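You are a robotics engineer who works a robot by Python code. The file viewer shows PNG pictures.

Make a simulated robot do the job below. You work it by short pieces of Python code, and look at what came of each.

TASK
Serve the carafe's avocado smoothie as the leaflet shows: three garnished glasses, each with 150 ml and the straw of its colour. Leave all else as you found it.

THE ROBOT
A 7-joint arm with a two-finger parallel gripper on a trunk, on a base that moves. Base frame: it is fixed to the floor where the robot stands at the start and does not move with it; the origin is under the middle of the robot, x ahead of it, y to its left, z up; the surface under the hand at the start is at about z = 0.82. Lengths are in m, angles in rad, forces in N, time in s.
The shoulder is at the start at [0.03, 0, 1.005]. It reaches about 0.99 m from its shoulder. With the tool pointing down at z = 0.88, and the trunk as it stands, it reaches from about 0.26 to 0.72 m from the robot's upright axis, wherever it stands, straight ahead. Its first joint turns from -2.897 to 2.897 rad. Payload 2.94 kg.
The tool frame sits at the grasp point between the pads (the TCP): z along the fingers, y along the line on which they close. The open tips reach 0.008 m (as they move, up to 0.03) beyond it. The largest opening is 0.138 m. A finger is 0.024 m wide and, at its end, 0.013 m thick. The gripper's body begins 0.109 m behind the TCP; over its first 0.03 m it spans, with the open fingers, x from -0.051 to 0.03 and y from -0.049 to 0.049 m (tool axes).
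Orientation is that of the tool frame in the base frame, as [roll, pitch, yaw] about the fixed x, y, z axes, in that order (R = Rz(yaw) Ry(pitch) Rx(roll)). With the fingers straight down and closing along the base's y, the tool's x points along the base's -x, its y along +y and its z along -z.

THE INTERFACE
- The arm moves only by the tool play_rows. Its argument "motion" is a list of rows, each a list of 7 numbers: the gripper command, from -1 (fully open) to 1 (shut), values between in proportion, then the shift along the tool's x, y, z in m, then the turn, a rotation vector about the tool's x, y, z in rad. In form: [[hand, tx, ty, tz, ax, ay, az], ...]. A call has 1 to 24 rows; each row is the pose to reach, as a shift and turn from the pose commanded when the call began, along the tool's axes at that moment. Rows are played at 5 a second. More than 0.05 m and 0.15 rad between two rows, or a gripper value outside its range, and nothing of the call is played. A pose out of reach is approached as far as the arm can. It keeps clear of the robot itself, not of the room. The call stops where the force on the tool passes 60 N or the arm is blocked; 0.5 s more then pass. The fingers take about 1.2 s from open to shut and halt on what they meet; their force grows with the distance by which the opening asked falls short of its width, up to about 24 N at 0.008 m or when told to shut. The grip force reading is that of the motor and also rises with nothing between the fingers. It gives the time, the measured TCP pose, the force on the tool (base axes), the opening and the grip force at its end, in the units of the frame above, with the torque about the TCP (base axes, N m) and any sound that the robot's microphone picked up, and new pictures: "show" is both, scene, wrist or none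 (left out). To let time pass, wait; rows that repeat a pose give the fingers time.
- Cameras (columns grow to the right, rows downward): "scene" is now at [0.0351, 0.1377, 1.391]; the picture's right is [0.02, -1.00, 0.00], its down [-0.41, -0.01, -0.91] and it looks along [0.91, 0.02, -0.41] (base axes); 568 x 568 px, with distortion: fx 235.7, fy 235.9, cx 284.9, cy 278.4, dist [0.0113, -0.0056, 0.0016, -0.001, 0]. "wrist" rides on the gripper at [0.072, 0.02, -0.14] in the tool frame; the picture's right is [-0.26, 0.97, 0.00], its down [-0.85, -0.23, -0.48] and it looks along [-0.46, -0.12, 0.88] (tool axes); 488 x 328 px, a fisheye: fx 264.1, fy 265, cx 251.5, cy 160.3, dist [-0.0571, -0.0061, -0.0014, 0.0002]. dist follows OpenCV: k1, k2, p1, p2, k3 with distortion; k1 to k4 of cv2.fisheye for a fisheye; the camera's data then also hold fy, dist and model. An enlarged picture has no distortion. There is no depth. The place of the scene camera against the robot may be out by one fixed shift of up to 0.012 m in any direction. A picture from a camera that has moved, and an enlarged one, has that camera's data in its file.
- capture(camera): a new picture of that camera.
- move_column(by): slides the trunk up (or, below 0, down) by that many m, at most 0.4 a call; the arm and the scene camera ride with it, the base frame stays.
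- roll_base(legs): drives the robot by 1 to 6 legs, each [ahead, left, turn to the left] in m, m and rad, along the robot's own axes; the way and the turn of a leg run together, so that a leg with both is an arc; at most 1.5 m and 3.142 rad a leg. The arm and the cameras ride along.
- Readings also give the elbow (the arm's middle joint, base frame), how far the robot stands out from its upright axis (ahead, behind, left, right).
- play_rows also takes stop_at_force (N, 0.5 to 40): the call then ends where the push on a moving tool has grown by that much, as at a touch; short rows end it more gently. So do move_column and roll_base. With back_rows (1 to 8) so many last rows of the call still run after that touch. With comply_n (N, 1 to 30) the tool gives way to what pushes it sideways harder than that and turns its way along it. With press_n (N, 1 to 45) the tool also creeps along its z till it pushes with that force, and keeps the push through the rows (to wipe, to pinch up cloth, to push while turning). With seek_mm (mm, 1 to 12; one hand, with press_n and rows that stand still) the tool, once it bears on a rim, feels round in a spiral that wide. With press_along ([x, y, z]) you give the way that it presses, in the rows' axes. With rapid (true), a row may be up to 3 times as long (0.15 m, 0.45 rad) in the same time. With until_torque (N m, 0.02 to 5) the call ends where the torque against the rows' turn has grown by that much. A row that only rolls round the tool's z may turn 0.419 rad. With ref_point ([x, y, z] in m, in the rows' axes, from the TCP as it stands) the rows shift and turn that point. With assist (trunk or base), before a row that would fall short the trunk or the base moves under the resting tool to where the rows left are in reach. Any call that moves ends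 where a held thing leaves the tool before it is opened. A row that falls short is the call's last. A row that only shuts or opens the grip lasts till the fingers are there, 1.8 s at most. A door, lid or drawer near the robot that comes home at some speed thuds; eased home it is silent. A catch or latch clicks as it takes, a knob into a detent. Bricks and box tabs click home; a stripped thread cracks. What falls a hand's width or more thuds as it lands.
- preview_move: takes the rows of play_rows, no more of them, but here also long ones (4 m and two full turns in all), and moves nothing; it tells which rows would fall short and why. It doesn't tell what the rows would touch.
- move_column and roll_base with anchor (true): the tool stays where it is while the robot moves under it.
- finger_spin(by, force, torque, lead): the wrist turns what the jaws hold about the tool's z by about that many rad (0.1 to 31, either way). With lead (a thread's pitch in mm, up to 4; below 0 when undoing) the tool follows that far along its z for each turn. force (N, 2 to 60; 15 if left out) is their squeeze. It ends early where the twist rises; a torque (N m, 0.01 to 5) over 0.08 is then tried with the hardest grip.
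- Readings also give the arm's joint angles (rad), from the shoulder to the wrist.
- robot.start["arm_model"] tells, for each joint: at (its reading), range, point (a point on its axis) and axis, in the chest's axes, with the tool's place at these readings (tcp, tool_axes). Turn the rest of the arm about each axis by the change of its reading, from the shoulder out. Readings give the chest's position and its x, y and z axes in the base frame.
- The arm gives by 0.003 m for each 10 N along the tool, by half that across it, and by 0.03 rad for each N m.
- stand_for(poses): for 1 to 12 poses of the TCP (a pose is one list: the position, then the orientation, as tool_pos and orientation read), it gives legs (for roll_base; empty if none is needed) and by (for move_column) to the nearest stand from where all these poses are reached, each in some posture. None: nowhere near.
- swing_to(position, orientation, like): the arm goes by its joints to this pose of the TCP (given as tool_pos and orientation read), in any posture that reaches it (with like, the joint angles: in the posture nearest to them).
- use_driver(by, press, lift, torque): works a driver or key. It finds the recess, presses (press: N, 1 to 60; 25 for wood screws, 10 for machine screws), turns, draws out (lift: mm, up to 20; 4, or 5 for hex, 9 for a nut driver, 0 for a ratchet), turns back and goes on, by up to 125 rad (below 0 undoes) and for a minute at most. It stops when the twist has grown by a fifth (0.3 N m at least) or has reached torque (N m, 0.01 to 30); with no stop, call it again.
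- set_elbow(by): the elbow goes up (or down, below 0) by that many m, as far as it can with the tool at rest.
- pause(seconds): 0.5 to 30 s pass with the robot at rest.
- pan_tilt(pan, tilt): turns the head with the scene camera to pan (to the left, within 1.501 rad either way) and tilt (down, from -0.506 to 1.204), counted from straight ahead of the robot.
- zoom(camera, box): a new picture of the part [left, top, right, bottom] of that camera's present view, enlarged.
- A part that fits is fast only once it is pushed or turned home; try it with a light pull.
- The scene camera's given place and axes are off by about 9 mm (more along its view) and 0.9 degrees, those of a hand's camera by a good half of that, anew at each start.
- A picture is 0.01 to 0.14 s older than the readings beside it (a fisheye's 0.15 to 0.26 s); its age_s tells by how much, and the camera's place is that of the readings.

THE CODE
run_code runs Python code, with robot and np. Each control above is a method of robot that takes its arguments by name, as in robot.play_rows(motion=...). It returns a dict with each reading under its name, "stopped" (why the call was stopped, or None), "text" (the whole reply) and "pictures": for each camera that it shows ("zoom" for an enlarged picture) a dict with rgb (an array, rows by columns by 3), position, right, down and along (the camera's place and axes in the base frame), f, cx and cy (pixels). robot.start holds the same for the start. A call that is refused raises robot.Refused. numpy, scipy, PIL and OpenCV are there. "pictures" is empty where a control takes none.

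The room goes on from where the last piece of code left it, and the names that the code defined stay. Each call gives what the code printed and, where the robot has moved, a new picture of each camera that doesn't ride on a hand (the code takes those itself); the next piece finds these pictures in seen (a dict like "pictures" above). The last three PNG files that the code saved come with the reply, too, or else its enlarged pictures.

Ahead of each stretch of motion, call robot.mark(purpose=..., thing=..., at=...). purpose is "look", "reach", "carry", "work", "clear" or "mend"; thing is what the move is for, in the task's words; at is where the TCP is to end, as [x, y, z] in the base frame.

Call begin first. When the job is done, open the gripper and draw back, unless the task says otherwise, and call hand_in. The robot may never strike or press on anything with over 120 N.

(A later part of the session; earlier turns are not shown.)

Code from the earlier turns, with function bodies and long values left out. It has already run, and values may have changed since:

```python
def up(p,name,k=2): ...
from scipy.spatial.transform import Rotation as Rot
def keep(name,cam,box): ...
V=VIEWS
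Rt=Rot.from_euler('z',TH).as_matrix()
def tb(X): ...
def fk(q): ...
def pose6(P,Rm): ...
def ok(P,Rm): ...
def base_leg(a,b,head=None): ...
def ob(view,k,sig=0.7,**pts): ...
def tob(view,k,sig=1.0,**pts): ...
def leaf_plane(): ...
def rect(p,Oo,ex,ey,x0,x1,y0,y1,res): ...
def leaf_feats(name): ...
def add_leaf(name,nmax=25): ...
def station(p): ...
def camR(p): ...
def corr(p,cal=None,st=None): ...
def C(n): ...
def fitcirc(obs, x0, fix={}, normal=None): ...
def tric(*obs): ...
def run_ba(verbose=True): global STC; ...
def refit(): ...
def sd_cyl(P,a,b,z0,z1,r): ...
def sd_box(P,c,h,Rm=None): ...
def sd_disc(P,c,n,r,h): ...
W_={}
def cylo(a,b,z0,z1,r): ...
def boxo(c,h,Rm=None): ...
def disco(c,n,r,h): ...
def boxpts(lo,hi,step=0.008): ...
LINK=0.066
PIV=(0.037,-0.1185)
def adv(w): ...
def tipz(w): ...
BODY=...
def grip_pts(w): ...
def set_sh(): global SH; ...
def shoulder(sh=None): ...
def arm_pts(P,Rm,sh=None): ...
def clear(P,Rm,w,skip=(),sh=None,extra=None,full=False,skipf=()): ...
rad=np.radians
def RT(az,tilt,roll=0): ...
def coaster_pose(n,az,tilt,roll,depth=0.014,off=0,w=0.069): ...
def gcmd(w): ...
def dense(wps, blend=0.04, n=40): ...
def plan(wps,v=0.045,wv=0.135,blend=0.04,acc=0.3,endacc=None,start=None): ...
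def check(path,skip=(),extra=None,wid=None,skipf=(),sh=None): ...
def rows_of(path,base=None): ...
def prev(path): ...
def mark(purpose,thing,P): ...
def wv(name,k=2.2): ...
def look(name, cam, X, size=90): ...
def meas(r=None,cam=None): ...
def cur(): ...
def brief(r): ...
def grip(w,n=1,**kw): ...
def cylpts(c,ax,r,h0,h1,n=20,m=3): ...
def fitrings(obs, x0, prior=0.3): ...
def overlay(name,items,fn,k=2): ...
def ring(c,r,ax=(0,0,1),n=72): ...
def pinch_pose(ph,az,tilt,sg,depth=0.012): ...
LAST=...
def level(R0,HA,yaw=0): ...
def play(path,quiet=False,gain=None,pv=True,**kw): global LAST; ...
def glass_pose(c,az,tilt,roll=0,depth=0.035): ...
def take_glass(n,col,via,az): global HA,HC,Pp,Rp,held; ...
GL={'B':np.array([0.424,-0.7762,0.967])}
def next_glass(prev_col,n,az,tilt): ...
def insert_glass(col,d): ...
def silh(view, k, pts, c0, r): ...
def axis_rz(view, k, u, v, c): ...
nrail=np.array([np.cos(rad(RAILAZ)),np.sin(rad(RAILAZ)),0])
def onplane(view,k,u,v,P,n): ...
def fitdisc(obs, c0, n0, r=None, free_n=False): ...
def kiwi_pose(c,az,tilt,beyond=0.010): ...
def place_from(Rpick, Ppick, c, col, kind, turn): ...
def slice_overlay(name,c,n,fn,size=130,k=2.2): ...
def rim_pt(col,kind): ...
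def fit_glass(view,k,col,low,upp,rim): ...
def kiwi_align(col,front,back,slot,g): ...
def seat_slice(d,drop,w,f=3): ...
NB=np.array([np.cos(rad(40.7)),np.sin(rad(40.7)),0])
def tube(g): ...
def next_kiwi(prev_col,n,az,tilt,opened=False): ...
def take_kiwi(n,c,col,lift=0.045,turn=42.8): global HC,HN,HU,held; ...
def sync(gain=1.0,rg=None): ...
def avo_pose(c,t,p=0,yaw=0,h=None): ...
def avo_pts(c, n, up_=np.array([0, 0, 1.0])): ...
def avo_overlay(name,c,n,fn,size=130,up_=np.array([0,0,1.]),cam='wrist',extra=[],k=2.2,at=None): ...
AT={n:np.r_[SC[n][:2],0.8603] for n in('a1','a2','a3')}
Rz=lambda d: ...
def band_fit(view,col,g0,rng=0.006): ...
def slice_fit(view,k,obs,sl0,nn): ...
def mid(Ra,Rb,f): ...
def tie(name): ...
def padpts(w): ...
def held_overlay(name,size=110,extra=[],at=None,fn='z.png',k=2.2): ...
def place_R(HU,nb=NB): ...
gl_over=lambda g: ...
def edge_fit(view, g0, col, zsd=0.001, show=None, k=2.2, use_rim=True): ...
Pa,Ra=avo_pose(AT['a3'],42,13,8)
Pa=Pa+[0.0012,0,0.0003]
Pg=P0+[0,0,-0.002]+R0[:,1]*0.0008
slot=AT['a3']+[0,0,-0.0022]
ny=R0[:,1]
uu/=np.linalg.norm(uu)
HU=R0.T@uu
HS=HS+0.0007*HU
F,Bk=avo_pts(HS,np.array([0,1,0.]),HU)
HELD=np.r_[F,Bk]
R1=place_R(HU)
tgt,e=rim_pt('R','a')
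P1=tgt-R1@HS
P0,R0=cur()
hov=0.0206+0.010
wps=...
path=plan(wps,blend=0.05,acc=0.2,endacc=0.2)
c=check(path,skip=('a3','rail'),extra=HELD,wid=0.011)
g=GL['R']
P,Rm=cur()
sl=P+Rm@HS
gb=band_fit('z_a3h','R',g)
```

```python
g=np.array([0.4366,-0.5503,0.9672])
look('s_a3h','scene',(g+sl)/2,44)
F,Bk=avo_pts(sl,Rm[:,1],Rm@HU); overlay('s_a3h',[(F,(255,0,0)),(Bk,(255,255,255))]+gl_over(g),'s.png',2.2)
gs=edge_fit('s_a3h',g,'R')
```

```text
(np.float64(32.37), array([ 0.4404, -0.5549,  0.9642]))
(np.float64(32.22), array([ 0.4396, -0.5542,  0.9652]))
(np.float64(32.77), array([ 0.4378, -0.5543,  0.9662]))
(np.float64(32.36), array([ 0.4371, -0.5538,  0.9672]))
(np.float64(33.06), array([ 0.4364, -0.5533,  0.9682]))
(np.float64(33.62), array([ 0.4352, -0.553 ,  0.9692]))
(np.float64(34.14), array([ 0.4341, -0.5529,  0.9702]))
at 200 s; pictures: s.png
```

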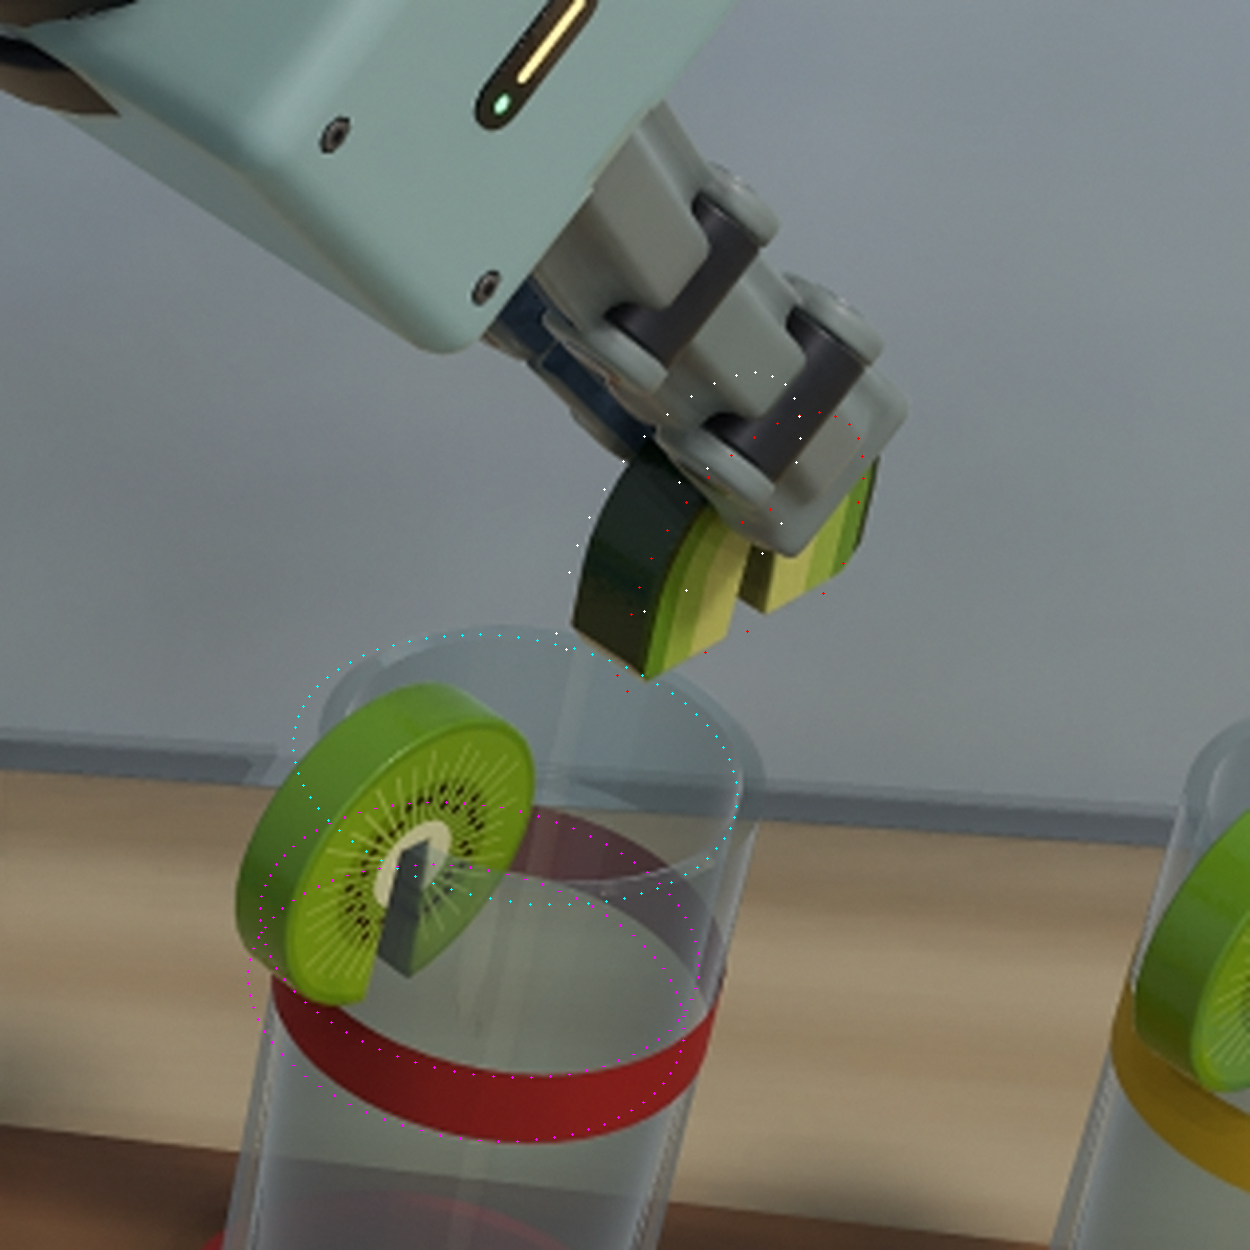

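```python
d=g+0.0280*e-sl; print(d)
r=seat_slice(d,-d[2],0.005,f=3.5)
P,Rm=cur(); sl=P+Rm@HS; print(sl)
held_overlay('z_a3s',190,gl_over(g),at=(g+sl)/2+[0,0,-0.015])
look('s_a3s','scene',(g+sl)/2,44); up(V['s_a3s'],'s.png',2)
```

```text
[-0.0033  0.0029 -0.0302]
t 202.5 tcp [ 0.4446 -0.557   0.9958] w 0.0122 gf 18.8 F [0.3, -1.2, 2.4] T [-0.06, 0.01, 0.01] stopped stopped in row 9: the force on the tool changed by as much as was asked; the commanded pose now lies on the row's line, as far along as the tool got q [-0.503, 0.995, -0.894, 1.457, 0.077, 0.51, 1.059] elbow [ 0.007 -0.325  1.331] sh z 1.1544
  | stopped in row 9: the force on the tool changed by as much as was asked; the commanded pose now lies on the row's line, as far along as the tool got
   err [0.0008 0.0019 0.0132] [-0.0024 -0.0026  0.0016]
went down 0.02982182097377395 expected 0.030231914739506482
[ 0.4555 -0.5702  0.9681]
tie [ 0.0007  0.0009 -0.0006] [ 0.0009 -0.0028 -0.0005]
at 202 s; pictures: scene, z.png, s.png
```

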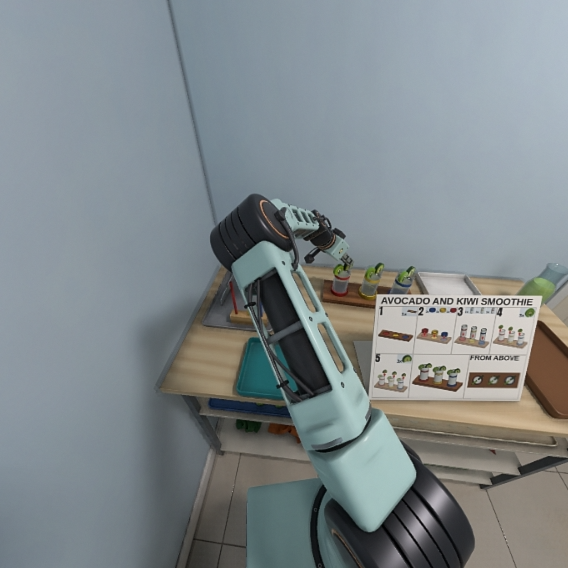

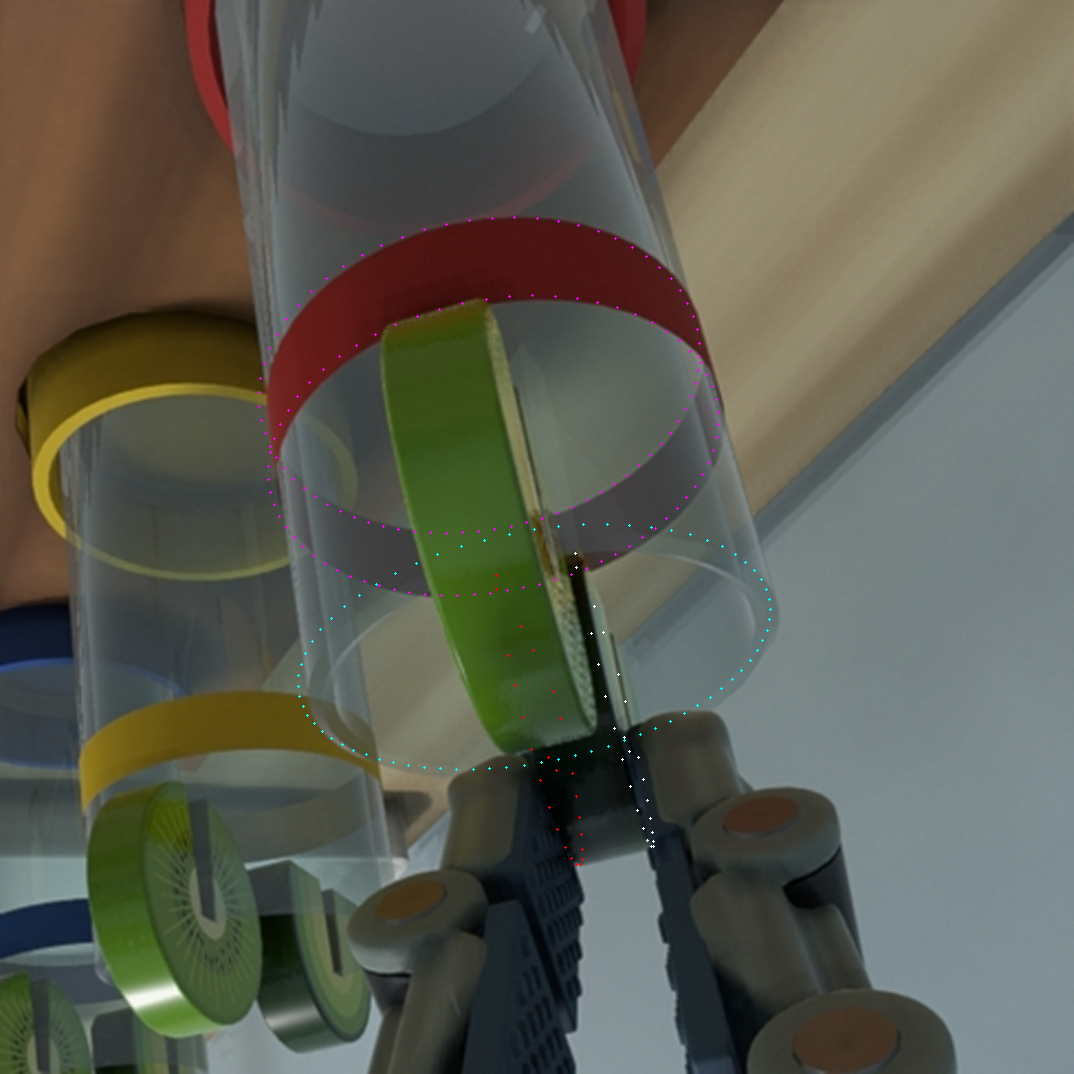

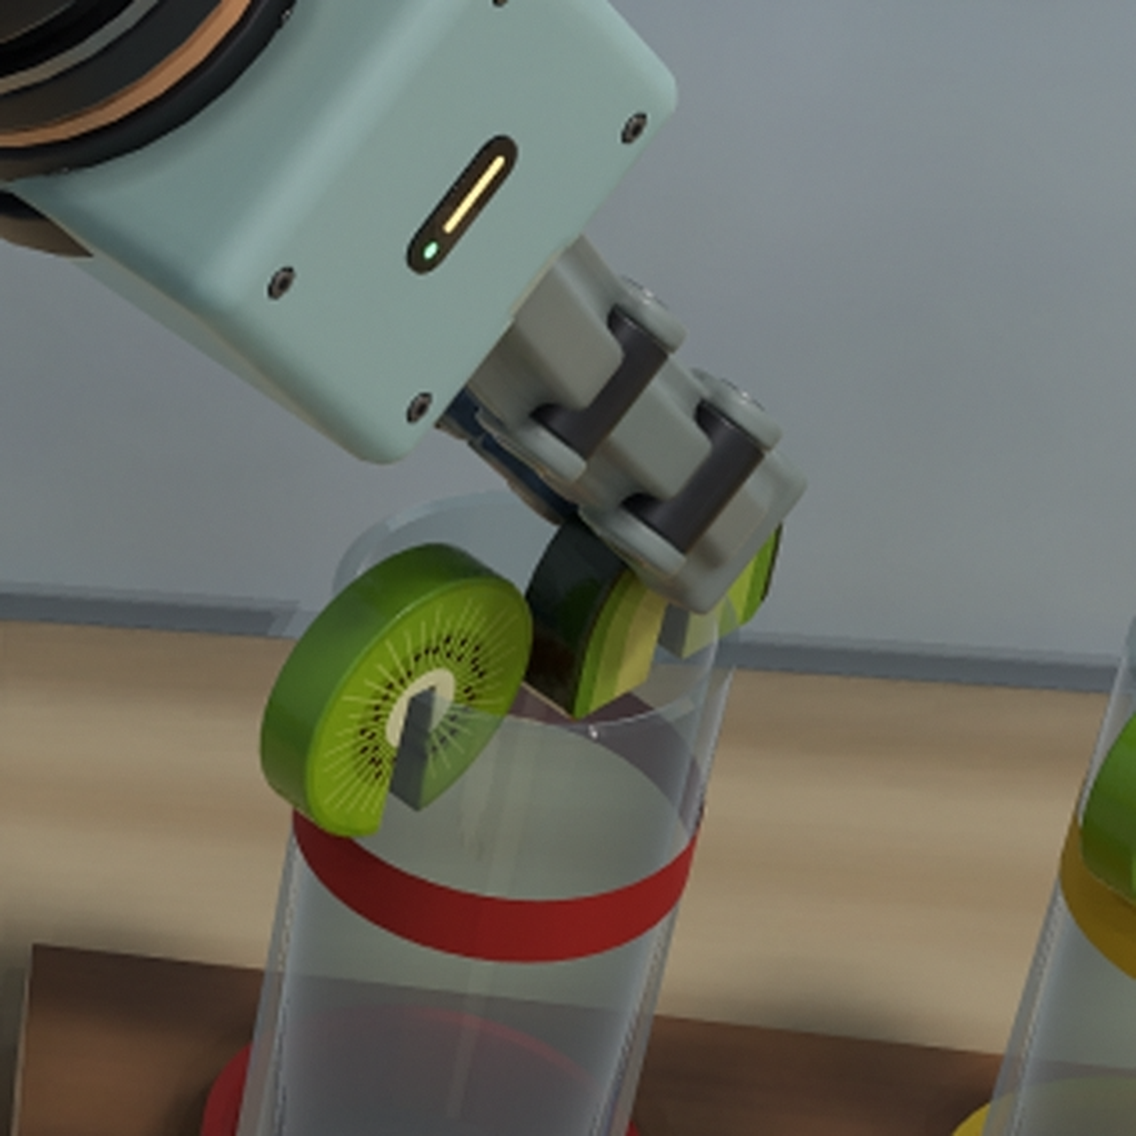

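```python
keep('leaf3','scene',[368,290,548,410]); up(V['leaf3'],'s.png',2.4)
keep('leaf4','scene',[408,350,528,402]); up(V['leaf4'],'s2.png',2.6)
keep('car3','scene',[498,248,568,318]); up(V['car3'],'s3.png',2)
```

```text
at 202 s; pictures: s.png, s2.png, s3.png
```

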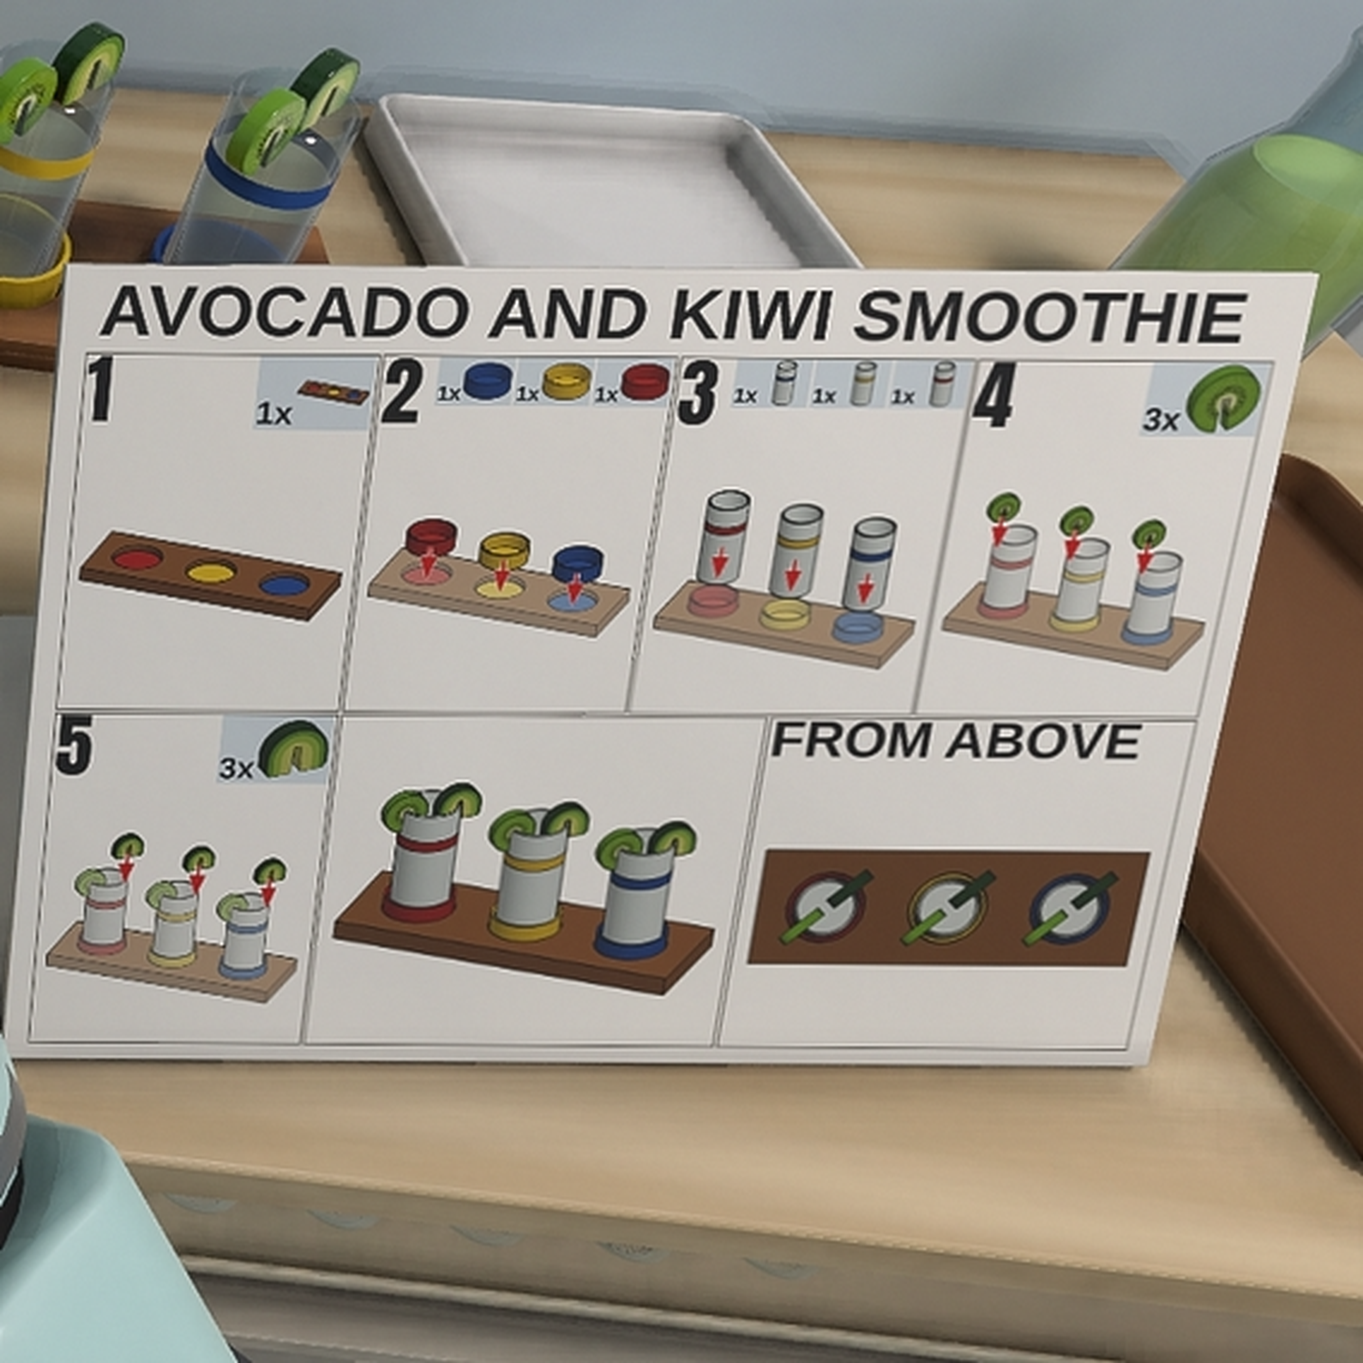

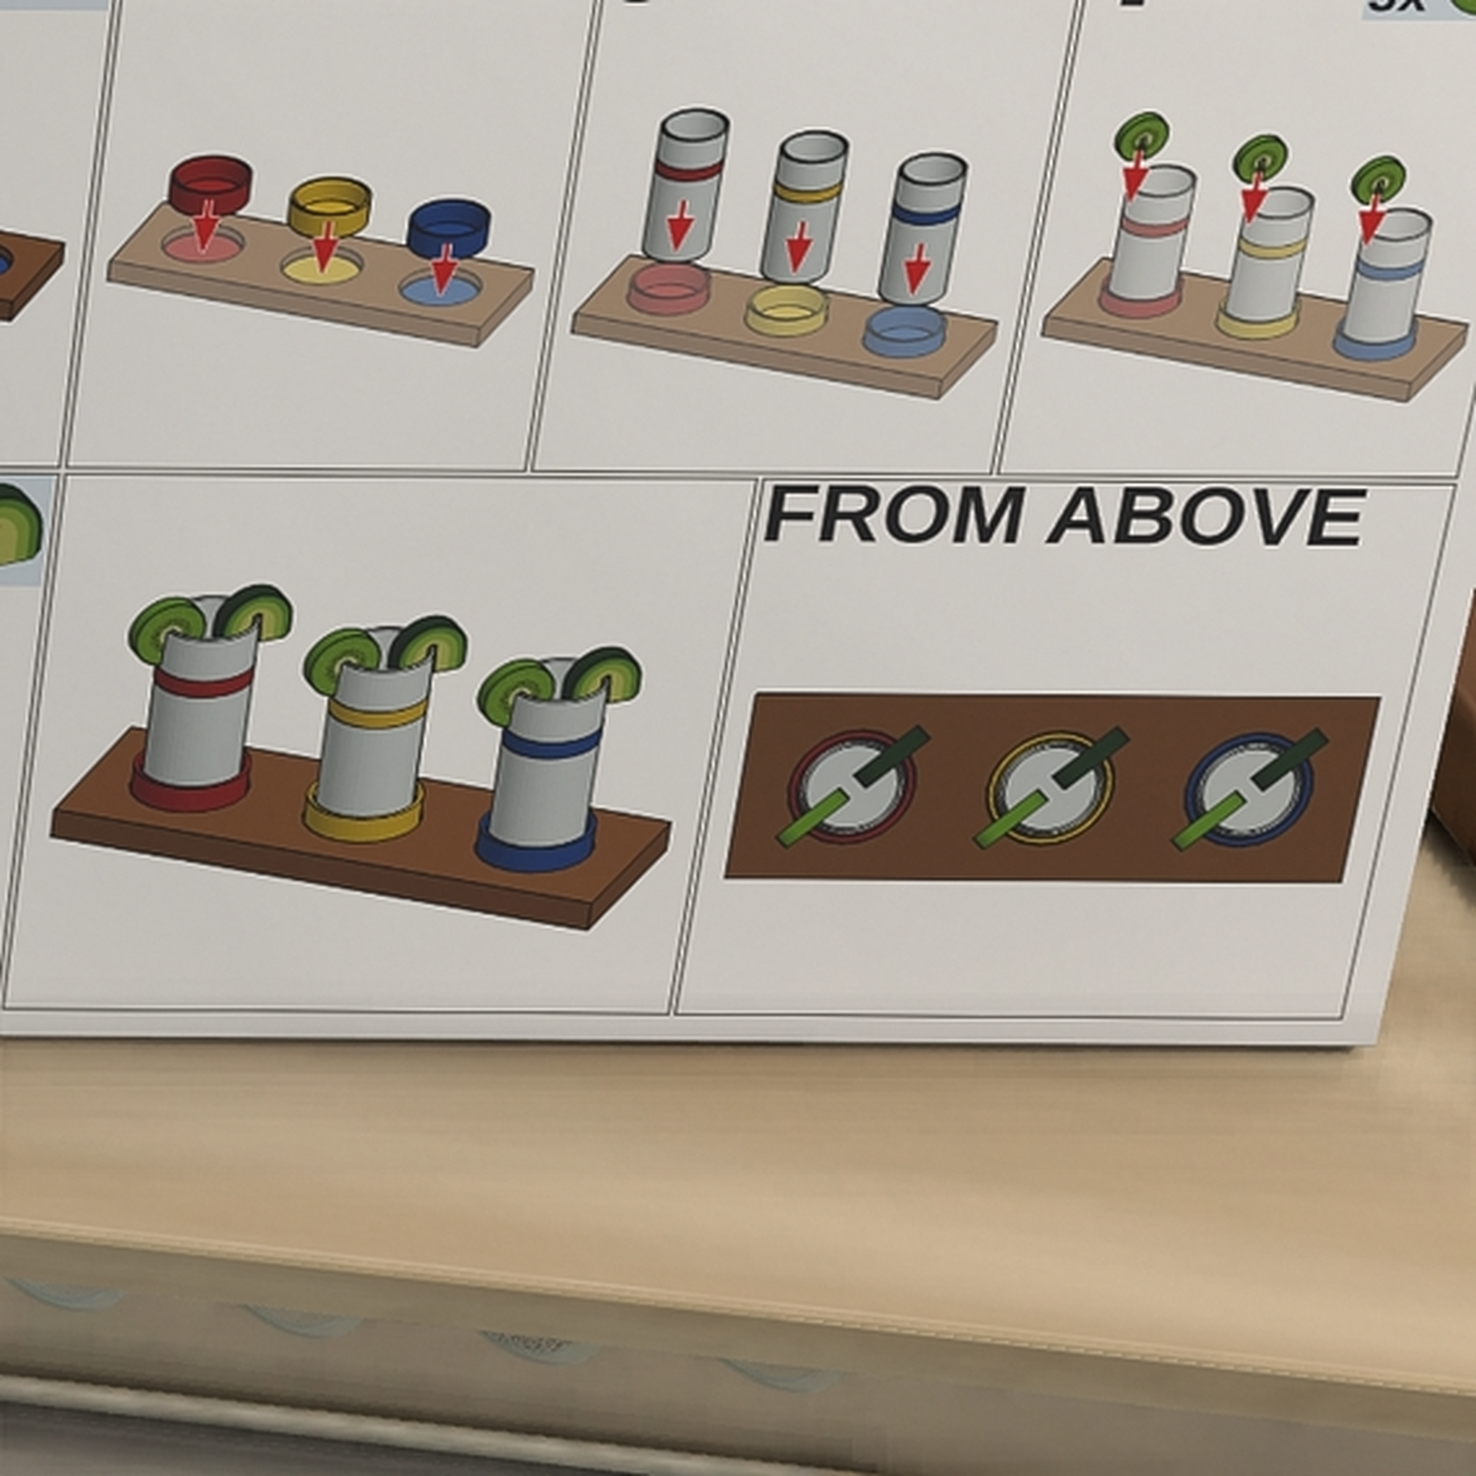

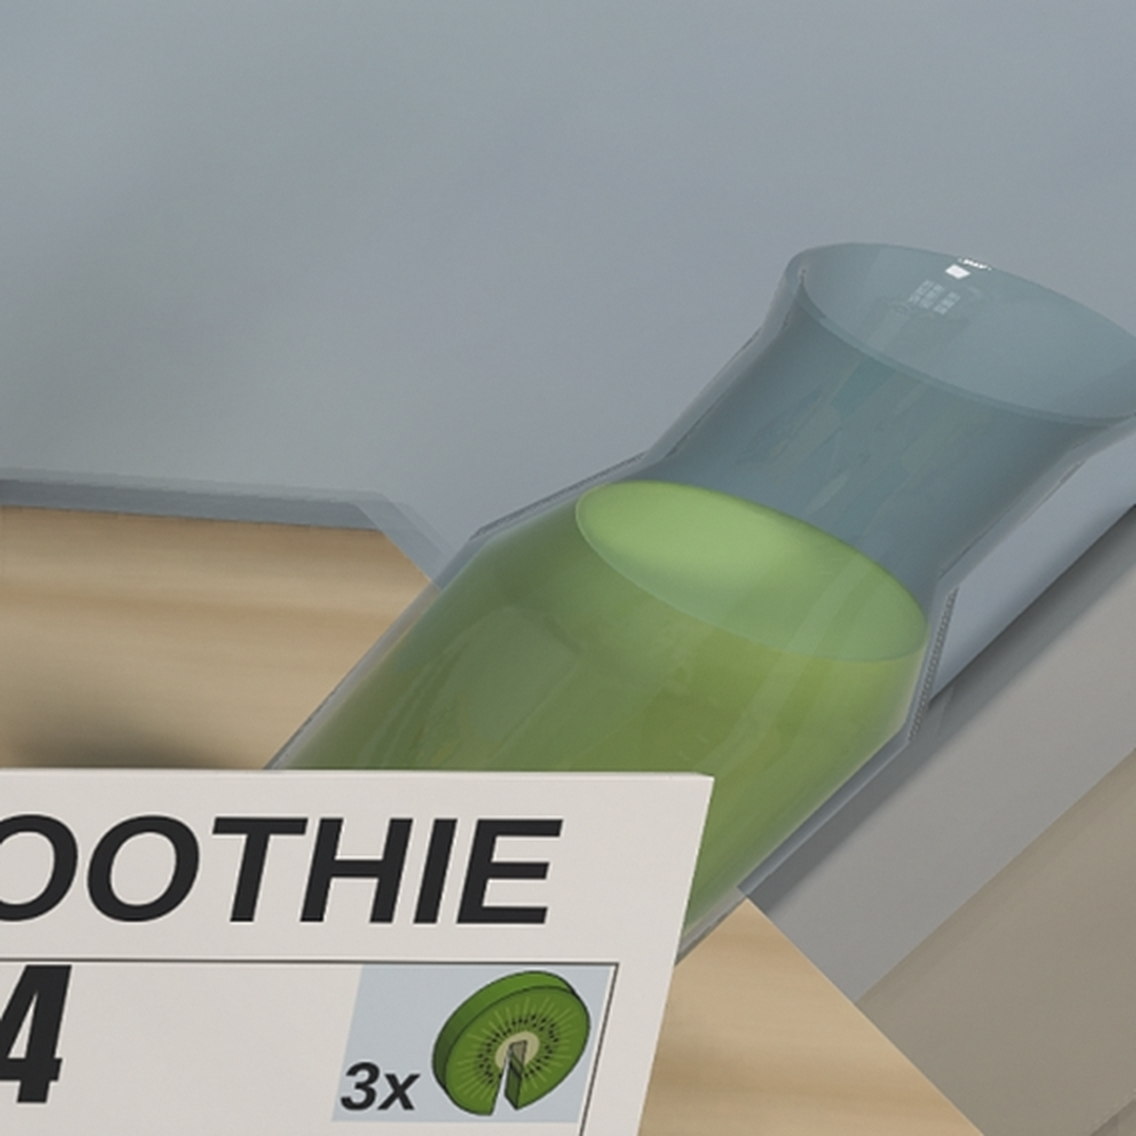

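```python
am=robot.start['arm_model']; print(am)
print(BODY.min(0),BODY.max(0))
for z0 in np.arange(-0.22,-0.09,0.02):
    m=(BODY[:,2]>=z0)&(BODY[:,2]<z0+0.02)
    if m.any(): print(round(z0,2),BODY[m].min(0),BODY[m].max(0))
for n in('leaf','leafpost','board'):
    f=W_[n]; print(n,[c.cell_contents for c in f.__closure__])
print(PIV,LINK,[ (w,round(tipz(w),4)) for w in(0.138,0.1,0.078,0.05)])
print([k for k in V.keys()])
```

```text
{'at': [-0.10437, 0.0473, -0.10175, 1.6619, 0.00489, 1.43239, 0.00209], 'range': [[-2.86234, 2.86234], [-1.46608, 2.05949], [-2.56563, 2.56563], [0.03491, 2.56563], [-2.86234, 2.86234], [-2.00713, 2.00713], [-3.00197, 3.00197]], 'point': [[0.03, 0.0, -0.14], [0.03, 0.0, 0.0], [0.0351, 0.0005, 0.1079], [0.0811, 0.0019, 0.358], [0.1968, 0.0023, 0.3764], [0.4325, 0.0028, 0.3436], [0.4325, 0.0028, 0.2736]], 'axis': [[0.0, 0.0, -1.0], [-0.1042, 0.9946, 0.0], [0.0471, 0.0049, 0.9989], [-0.0028, 1.0, -0.0048], [0.9905, 0.0021, -0.1378], [-0.0021, 1.0, 0.0001], [0.0001, 0.0001, -1.0]], 'slides': [False, False, False, False, False, False, False], 'tcp': [0.4325, 0.0028, 0.0716], 'tool_axes': [[-1.0, 0.0, -0.0001], [0.0, 1.0, 0.0001], [0.0001, 0.0001, -1.0]]}
[-0.051 -0.049 -0.175] [ 0.1    0.049 -0.109]
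-0.18 [-0.051 -0.049 -0.175] [ 0.1     0.049  -0.1603]
-0.16 [-0.051 -0.049 -0.156] [ 0.1     0.049  -0.1455]
-0.14 [-0.051 -0.049 -0.14 ] [ 0.1     0.049  -0.1234]
-0.12 [-0.051 -0.049 -0.116] [ 0.03   0.049 -0.109]
leaf [array([[ 0.0867, -0.4997,  0.8619],
       [-0.9962, -0.0435,  0.075 ],
       [ 0.    , -0.8651, -0.5015]]), array([ 0.122 , -0.8068,  0.9579]), [0.21, 0.149, 0.003]]
leafpost [array([[ 0.0867,  0.9962,  0.    ],
       [-0.9962,  0.0867,  0.    ],
       [ 0.    , -0.    ,  1.    ]]), array([ 0.1965, -0.8003,  0.93  ]), [0.21, 0.02, 0.12]]
board [array([[ 0.9975,  0.0709,  0.    ],
       [-0.0709,  0.9975, -0.    ],
       [-0.    ,  0.    ,  1.    ]]), [np.float64(0.43505493961189073), np.float64(-0.6651209227214057), 0.83], [0.057, 0.18, 0.011]]
(0.037, -0.1185) 0.066 [(0.138, np.float64(0.008)), (0.1, np.float64(0.0212)), (0.078, np.float64(0.0251)), (0.05, np.float64(0.0271))]
['s1_grip', 'w1_fR', 'w1_fL', 's1_leaf', 'w1_leaf', 'w1_leaf2', 'w1_leaf3', 's1_tray', 'w1_tray', 'w1_board', 's1_board', 'w1_bin', 's1_bin', 's2_tray', 'w2_tray', 'w2_tray1', 's2_board', 'w2_board', 'w2_board2', 'w2_car', 'w2_leaf', 's2_leaf', 'Wt', 'Wb', 'Wc', 'Wf', 'Z2', 's2_wrist', 'w3', 'w3_cB', 's3_grip', 'w3_straw', 'w3_board', 'w3_far', 'w3_fP', 'w3_fM', 's3_car', 's3_leaf', 'w4', 'w4_cB', 's4', 'w5', 'w5_c', 'w5_boardL', 'w5_car', 'w5_Y', 'w6_c', 'w6_c2', 'w6_c3', 'w6_c4', 'w7_c', 's7_b', 'w7_sl', 'w8_c', 'w9_c', 'w9_c2', 'w10', 'w10_c', 'w10_g', 'w10_sl', 'w11_c', 's11', 'w12_c', 'w13_c', 's13', 'w13_h', 's13_h', 'w14_c', 's14', 'w14_c2', 'w14_c3', 'w14_c4', 'w15_g', 's15', 'wgB', 'wgB2', 'wgB3', 'wpgY', 'wgY', 'wgY2', 'wpgR', 'wgR', 'wgR2', 'sgR2', 'sgY2', 'wgR3', 'sgR3', 'wgR4', 'sgR4', 'wgR5', 'wgR6', 'wgR7', 'sgR7', 's_sl', 'wk1', 's_gl', 'wkB', 'skB', 'wkB2',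 'wk2', 's_k2', 'wkY', 'wkY2', 'wk3', 's_k3', 'wkR', 'wkR2', 'skR2', 'wkR3', 'wa1', 's_R', 'wa1b', 'sa1b', 'w_a1', 'z_a1', 'z_a1g', 'z_a1h', 'w_a1h', 'z_a1s', 'z_a1t', 'z_a2', 's_B', 'z_a2g', 'z_a2h', 'z_a2s', 'z_a3', 'z_a3g', 'z_a3h', 's_a3h', 'z_a3s', 's_a3s', 'leaf3', 'leaf4', 'car3']
at 202 s; pictures: none, as the robot has not moved
```

```python
PROF=np.array([(0,0.039),(0.117,0.039),(0.148,0.026),(0.188,0.026),(0.201,0.0305)])
def car_model(wall=0.003,floor=0.006,PROF=PROF,n=0.001):
    zs=np.arange(floor+n/2,PROF[-1,0],n); ri=np.interp(zs,PROF[:,0],PROF[:,1])-wall
    xs=np.arange(-0.04,0.04,0.0002)+0.0001
    Wd=2*np.sqrt(np.maximum(ri[:,None]**2-xs[None]**2,0))*n*0.0002
    return zs,xs,Wd,PROF[-1,1]-wall
CM=car_model()
def vol_at(th,CM=CM,head=0):
    zs,xs,Wd,rl=CM; t=rad(th); Hh=zs[:,None]*np.cos(t)-xs[None]*np.sin(t)
    lip=PROF[-1,0]*np.cos(t)-rl*np.sin(t)
    ri=np.array([np.abs(xs[w>0]).max() for w in Wd]); sill=max(lip,(zs*np.cos(t)-ri*np.sin(t))[zs>0.117].max())
    m=Hh<sill+head; v=(Wd*m).sum(); return v*1e6,(Wd*m*zs[:,None]).sum()/max(v,1e-12),(Wd*m*xs[None]).sum()/max(v,1e-12)
zs,xs,Wd,_=CM; print('V0',Wd[zs<0.134].sum()*1e6)
for th in (45,50,55,60,62,64,66,68,70,72,74,76,78,80,82,84,86,88,90,92,94,96,100,105): print(th,np.round(vol_at(th),4))
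RNG=np.array(am['range'])
def ik(P,Rm,q,SHt,head,elb=None,it=60):
    Rch=Rz(np.degrees(head)); p=Rch.T@(P-SHt); Rt_=Rch.T@Rm; q=q.copy()
    for _ in range(it):
        f,Rf,pts,axs=fk(q); er=np.r_[p-f,Rot.from_matrix(Rt_@Rf.T).as_rotvec()]
        J=np.r_[np.cross(axs,f-pts).T,axs.T]; Ji=J.T@np.linalg.inv(J@J.T+1e-5*np.eye(6))
        g=np.zeros(7); g[2]=-0.1*(q[2]-(0 if elb is None else elb))
        dq=Ji@er+(np.eye(7)-Ji@J)@g; q=q+dq*min(1,0.2/np.abs(dq).max())
    f,Rf,pts,axs=fk(q); return q,np.linalg.norm(p-f),SHt+pts@Rch.T
def Rcar(az,th): return Rz(az)@Rot.from_euler('y',th,degrees=True).as_matrix()   # columns: pour side, left, axis
def Rgrip(gam,psi=0): return RT(psi,90-gam,180)
print(Rgrip(15))
```

```text
V0 508.3703584459028
45 [580.8833   0.0792   0.0004]
50 [571.628    0.0778   0.0005]
55 [555.8292   0.0758   0.0008]
60 [529.8966   0.0729   0.0016]
62 [516.1366   0.0715   0.002 ]
64 [499.9153   0.07     0.0025]
66 [480.6795   0.0683   0.0032]
68 [457.6166   0.0665   0.004 ]
70 [430.7012   0.0648   0.0051]
72 [398.7713   0.0635   0.0067]
74 [362.3918   0.0628   0.0086]
76 [323.6492   0.0625   0.0108]
78 [283.6737   0.0623   0.0132]
80 [243.6024   0.0623   0.0156]
82 [204.1059   0.0625   0.018 ]
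84 [165.5805   0.063    0.0205]
86 [128.7041   0.064    0.023 ]
88 [94.1614  0.0656  0.0256]
90 [61.9904  0.0687  0.0281]
92 [45.1095  0.0772  0.0294]
94 [30.3809  0.0922  0.03  ]
96 [20.0733  0.1149  0.0292]
100 [13.2086  0.1505  0.0254]
105 [13.4152  0.1764  0.0197]
[[ 0.2588  0.      0.9659]
 [ 0.     -1.      0.    ]
 [ 0.9659  0.     -0.2588]]
at 202 s; pictures: none, as the robot has not moved
```

```python
GL['R']=np.array([0.4375,-0.5512,0.967])
for col in 'BYR':
    W_['G'+col]=cylo(GL[col][0],GL[col][1],0.84,0.967,0.029)
    tg,e=rim_pt(col,'a'); W_['A'+col]=disco(tg+[0,0,-0.0068],NB,0.0225,0.0055)
    tg,_=rim_pt(col,'k'); W_['K'+col]=disco(tg+[0,0,-0.004],NB,0.0225,0.0055)
CAR=np.array([0.436,-1.258,0.82]); HG=0.080
CP=np.array([[r*np.cos(t),r*np.sin(t),z] for z in np.r_[np.arange(0,0.201,0.005),0.201] for r in [np.interp(z,PROF[:,0],PROF[:,1])] for t in np.linspace(0,2*np.pi,36,endpoint=False)])
LIP=np.array([0.0305,0,0.201])
def setgrip(gam,psi=0,hg=HG,dz=0.003):
    global RG,PG,HELD
    RG=Rgrip(gam,psi); PG=np.array([0,0,hg])-RG[:,2]*dz; HELD=(CP-PG)@RG
def pour_pose(L,az,th):
    Rc=Rcar(az,th); return L+Rc@(PG-LIP),Rc@RG
def lip_pt(col,az,back=0.018,h=0.010): return GL[col]-back*np.array([np.cos(rad(40.7)),np.sin(rad(40.7)),0])+[0,0,h]
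setgrip(15)
for az in (24,30,36,40):
  for col,ths in (('B',(55,63,76)),('Y',(70,74,83)),('R',(78,82,92))):
    for th in ths:
        P,Rm=pour_pose(lip_pt(col,az),az,th); c,d=clear(P,Rm,0.078,extra=HELD,sh=np.array([-0.275,-0.80,1.2]),full=True)
        print(az,col,th,P.round(3),d,[x for x in c if x[1][-1]!=col][:3],[x for x in c if x[1][-1]==col][:2])
```

```text
24 B 55 [ 0.303 -0.835  0.935] 0.4706 [(-0.0161, 'leafpost', 'body'), (-0.0027, 'leaf', 'body'), (-0.0023, 'leafpost', 'held')] [(0.0063, 'GB', 'held'), (0.0104, 'KB', 'held')]
24 B 63 [ 0.299 -0.837  0.952] 0.4976 [(-0.0088, 'leafpost', 'held'), (0.0048, 'leaf', 'body'), (0.005, 'leafpost', 'body')] [(0.0084, 'GB', 'held'), (0.0099, 'KB', 'held')]
24 B 76 [ 0.297 -0.838  0.98 ] 0.5508 [(-0.0123, 'leafpost', 'held'), (0.0339, 'leaf', 'body'), (0.0442, 'leafpost', 'finger')] [(0.0085, 'KB', 'held'), (0.01, 'GB', 'held')]
24 Y 70 [ 0.306 -0.726  0.967] 0.5349 [(0.0073, 'leafpost', 'held'), (0.0223, 'KB', 'held'), (0.0362, 'leafpost', 'body')] [(0.0092, 'KY', 'held'), (0.0098, 'GY', 'held')]
24 Y 74 [ 0.306 -0.726  0.976] 0.5534 [(0.0067, 'leafpost', 'held'), (0.0235, 'KB', 'held'), (0.0434, 'GB', 'held')] [(0.0088, 'KY', 'held'), (0.01, 'GY', 'held')]
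24 Y 83 [ 0.307 -0.726  0.995] 0.597 [(0.008, 'leafpost', 'held'), (0.0268, 'KB', 'held'), (0.0465, 'GB', 'held')] [(0.0076, 'KY', 'held'), (0.01, 'GY', 'held')]
24 R 78 [ 0.31  -0.614  0.985] 0.601 [(0.0204, 'leafpost', 'held'), (0.0294, 'KY', 'held'), (0.049, 'GY', 'held')] [(0.0083, 'KR', 'held'), (0.01, 'GR', 'held')]
24 R 82 [ 0.311 -0.613  0.993] 0.6213 [(0.0212, 'leafpost', 'held'), (0.0308, 'KY', 'held'), (0.05, 'GY', 'held')] [(0.0077, 'KR', 'held'), (0.01, 'GR', 'held')]
24 R 92 [ 0.315 -0.611  1.015] 0.673 [(0.0255, 'leafpost', 'held'), (0.0345, 'KY', 'held'), (0.0529, 'GY', 'held')] [(0.0062, 'KR', 'held'), (0.01, 'GR', 'held')]
30 B 55 [ 0.309 -0.846  0.935] 0.4841 [(-0.0144, 'leafpost', 'body'), (-0.0021, 'leaf', 'body'), (0.0034, 'leafpost', 'held')] [(0.0064, 'GB', 'held'), (0.0116, 'KB', 'held')]
30 B 63 [ 0.305 -0.848  0.952] 0.5085 [(-0.0032, 'leafpost', 'held'), (0.005, 'leafpost', 'body'), (0.0079, 'leaf', 'body')] [(0.0084, 'GB', 'held'), (0.0114, 'KB', 'held')]
30 B 76 [ 0.303 -0.849  0.98 ] 0.5574 [(-0.0074, 'leafpost', 'held'), (0.0359, 'leaf', 'body'), (0.0435, 'leafpost', 'finger')] [(0.01, 'GB', 'held'), (0.0106, 'KB', 'held')]
30 Y 70 [ 0.312 -0.738  0.967] 0.5406 [(0.0126, 'leafpost', 'held'), (0.0148, 'KB', 'held'), (0.0343, 'GB', 'held')] [(0.0098, 'GY', 'held'), (0.011, 'KY', 'held')]
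30 Y 74 [ 0.312 -0.738  0.976] 0.5582 [(0.0117, 'leafpost', 'held'), (0.0161, 'KB', 'held'), (0.0352, 'GB', 'held')] [(0.01, 'GY', 'held'), (0.0108, 'KY', 'held')]
30 Y 83 [ 0.313 -0.737  0.995] 0.5999 [(0.0124, 'leafpost', 'held'), (0.02, 'KB', 'held'), (0.0387, 'GB', 'held')] [(0.0097, 'KY', 'held'), (0.01, 'GY', 'held')]
30 R 78 [ 0.316 -0.625  0.985] 0.6029 [(0.0226, 'KY', 'held'), (0.0252, 'leafpost', 'held'), (0.0417, 'GY', 'held')] [(0.01, 'GR', 'held'), (0.0103, 'KR', 'held')]
30 R 82 [ 0.317 -0.625  0.993] 0.6228 [(0.0242, 'KY', 'held'), (0.0257, 'leafpost', 'held'), (0.0433, 'GY', 'held')] [(0.0098, 'KR', 'held'), (0.01, 'GR', 'held')]
30 R 92 [ 0.321 -0.622  1.015] 0.6736 [(0.0293, 'KY', 'held'), (0.0296, 'leafpost', 'held'), (0.0481, 'GY', 'held')] [(0.0083, 'KR', 'held'), (0.01, 'GR', 'held')]
36 B 55 [ 0.315 -0.856  0.935] 0.4998 [(-0.0092, 'leafpost', 'body'), (-0.0018, 'leaf', 'body'), (0.0107, 'leafpost', 'held')] [(0.0065, 'GB', 'held'), (0.0127, 'KB', 'held')]
36 B 63 [ 0.312 -0.859  0.952] 0.5213 [(0.0041, 'leafpost', 'held'), (0.0052, 'leafpost', 'body'), (0.0133, 'leaf', 'body')] [(0.0084, 'GB', 'held'), (0.0125, 'KB', 'held')]
36 B 76 [ 0.31 -0.86  0.98] 0.5653 [(-0.0006, 'leafpost', 'held'), (0.0397, 'leaf', 'body'), (0.0444, 'leafpost', 'finger')] [(0.01, 'GB', 'held'), (0.0121, 'KB', 'held')]
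36 Y 70 [ 0.319 -0.749  0.967] 0.5481 [(0.0074, 'KB', 'held'), (0.0197, 'leafpost', 'held'), (0.0256, 'GB', 'held')] [(0.0098, 'GY', 'held'), (0.0123, 'KY', 'held')]
36 Y 74 [ 0.319 -0.749  0.976] 0.5645 [(0.0088, 'KB', 'held'), (0.0188, 'leafpost', 'held'), (0.0265, 'GB', 'held')] [(0.01, 'GY', 'held'), (0.0122, 'KY', 'held')]
36 Y 83 [ 0.32  -0.748  0.995] 0.6039 [(0.0133, 'KB', 'held'), (0.0189, 'leafpost', 'held'), (0.0304, 'GB', 'held')] [(0.01, 'GY', 'held'), (0.0117, 'KY', 'held')]
36 R 78 [ 0.323 -0.636  0.985] 0.6062 [(0.0155, 'KY', 'held'), (0.0319, 'leafpost', 'held'), (0.0334, 'GY', 'held')] [(0.01, 'GR', 'held'), (0.012, 'KR', 'held')]
36 R 82 [ 0.324 -0.636  0.993] 0.6254 [(0.0174, 'KY', 'held'), (0.0323, 'leafpost', 'held'), (0.0351, 'GY', 'held')] [(0.01, 'GR', 'held'), (0.0118, 'KR', 'held')]
36 R 92 [ 0.328 -0.633  1.015] 0.6747 [(0.023, 'KY', 'held'), (0.0358, 'leafpost', 'held'), (0.0411, 'GY', 'held')] [(0.01, 'GR', 'held'), (0.0106, 'KR', 'held')]
40 B 55 [ 0.321 -0.863  0.935] 0.5114 [(-0.0058, 'leafpost', 'body'), (0.0008, 'leaf', 'body'), (0.0165, 'leafpost', 'held')] [(0.0065, 'GB', 'held'), (0.0133, 'KB', 'held')]
40 B 63 [ 0.317 -0.866  0.952] 0.5307 [(0.0076, 'leafpost', 'body'), (0.0099, 'leafpost', 'held'), (0.0178, 'leaf', 'body')] [(0.0084, 'GB', 'held'), (0.0132, 'KB', 'held')]
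40 B 76 [ 0.315 -0.867  0.98 ] 0.5711 [(0.0051, 'leafpost', 'held'), (0.0433, 'leaf', 'body'), (0.0459, 'leafpost', 'finger')] [(0.01, 'GB', 'held'), (0.0128, 'KB', 'held')]
40 Y 70 [ 0.325 -0.755  0.967] 0.5541 [(0.0026, 'KB', 'held'), (0.0196, 'GB', 'held'), (0.0255, 'leafpost', 'held')] [(0.0098, 'GY', 'held'), (0.013, 'KY', 'held')]
40 Y 74 [ 0.324 -0.756  0.976] 0.5696 [(0.0041, 'KB', 'held'), (0.0204, 'GB', 'held'), (0.0244, 'leafpost', 'held')] [(0.01, 'GY', 'held'), (0.0129, 'KY', 'held')]
40 Y 83 [ 0.326 -0.755  0.995] 0.607 [(0.0086, 'KB', 'held'), (0.0244, 'leafpost', 'held'), (0.0249, 'GB', 'held')] [(0.01, 'GY', 'held'), (0.0126, 'KY', 'held')]
40 R 78 [ 0.328 -0.643  0.985] 0.6091 [(0.0109, 'KY', 'held'), (0.0275, 'GY', 'held'), (0.0355, 'GY', 'finger')] [(0.01, 'GR', 'held'), (0.0128, 'KR', 'held')]
40 R 82 [ 0.329 -0.642  0.993] 0.6277 [(0.013, 'KY', 'held'), (0.0293, 'GY', 'held'), (0.0365, 'GY', 'finger')] [(0.01, 'GR', 'held'), (0.0126, 'KR', 'held')]
40 R 92 [ 0.333 -0.639  1.015] 0.6756 [(0.0187, 'KY', 'held'), (0.0359, 'GY', 'held'), (0.0411, 'leafpost', 'held')] [(0.01, 'GR', 'held'), (0.012, 'KR', 'held')]
at 202 s; pictures: none, as the robot has not moved
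```

```python
p=wv('w_a3s'); up(p,'w.png',2.6)
up(V['w_a1h'],'w2.png',2.6)
print([(k,V[k]['cam'],tb(V[k]['position']).round(2),(Rt.T@np.array(V[k]['along'])).round(2)) for k in ('w3','w4','w5','w10','wkB','wgB','wgB2','w_a1h','w_a3s') if k in V])
up(V['w5'],'w3.png',2.6)
```

```text
[('w3', 'wrist', array([ 0.28, -0.32,  1.2 ]), array([ 0.46,  0.35, -0.82])), ('w4', 'wrist', array([ 0.27, -0.31,  0.99]), array([ 0.45,  0.35, -0.82])), ('w5', 'wrist', array([ 0.34, -0.74,  1.07]), array([ 0.52, -0.26, -0.82])), ('w10', 'wrist', array([ 0.39, -0.15,  1.14]), array([ 0.38, -0.37, -0.85])), ('wkB', 'wrist', array([ 0.3 , -0.82,  1.12]), array([ 0.64,  0.39, -0.67])), ('wgB', 'wrist', array([ 0.32, -0.73,  1.11]), array([ 0.63, -0.26, -0.74])), ('wgB2', 'wrist', array([ 0.32, -0.73,  1.09]), array([ 0.63, -0.26, -0.73])), ('w_a1h', 'wrist', array([ 0.38, -0.69,  1.14]), array([ 0.37, -0.62, -0.69])), ('w_a3s', 'wrist', array([ 0.36, -0.43,  1.05]), array([ 0.52, -0.79, -0.31]))]
at 202 s; pictures: w.png, w2.png, w3.png
```

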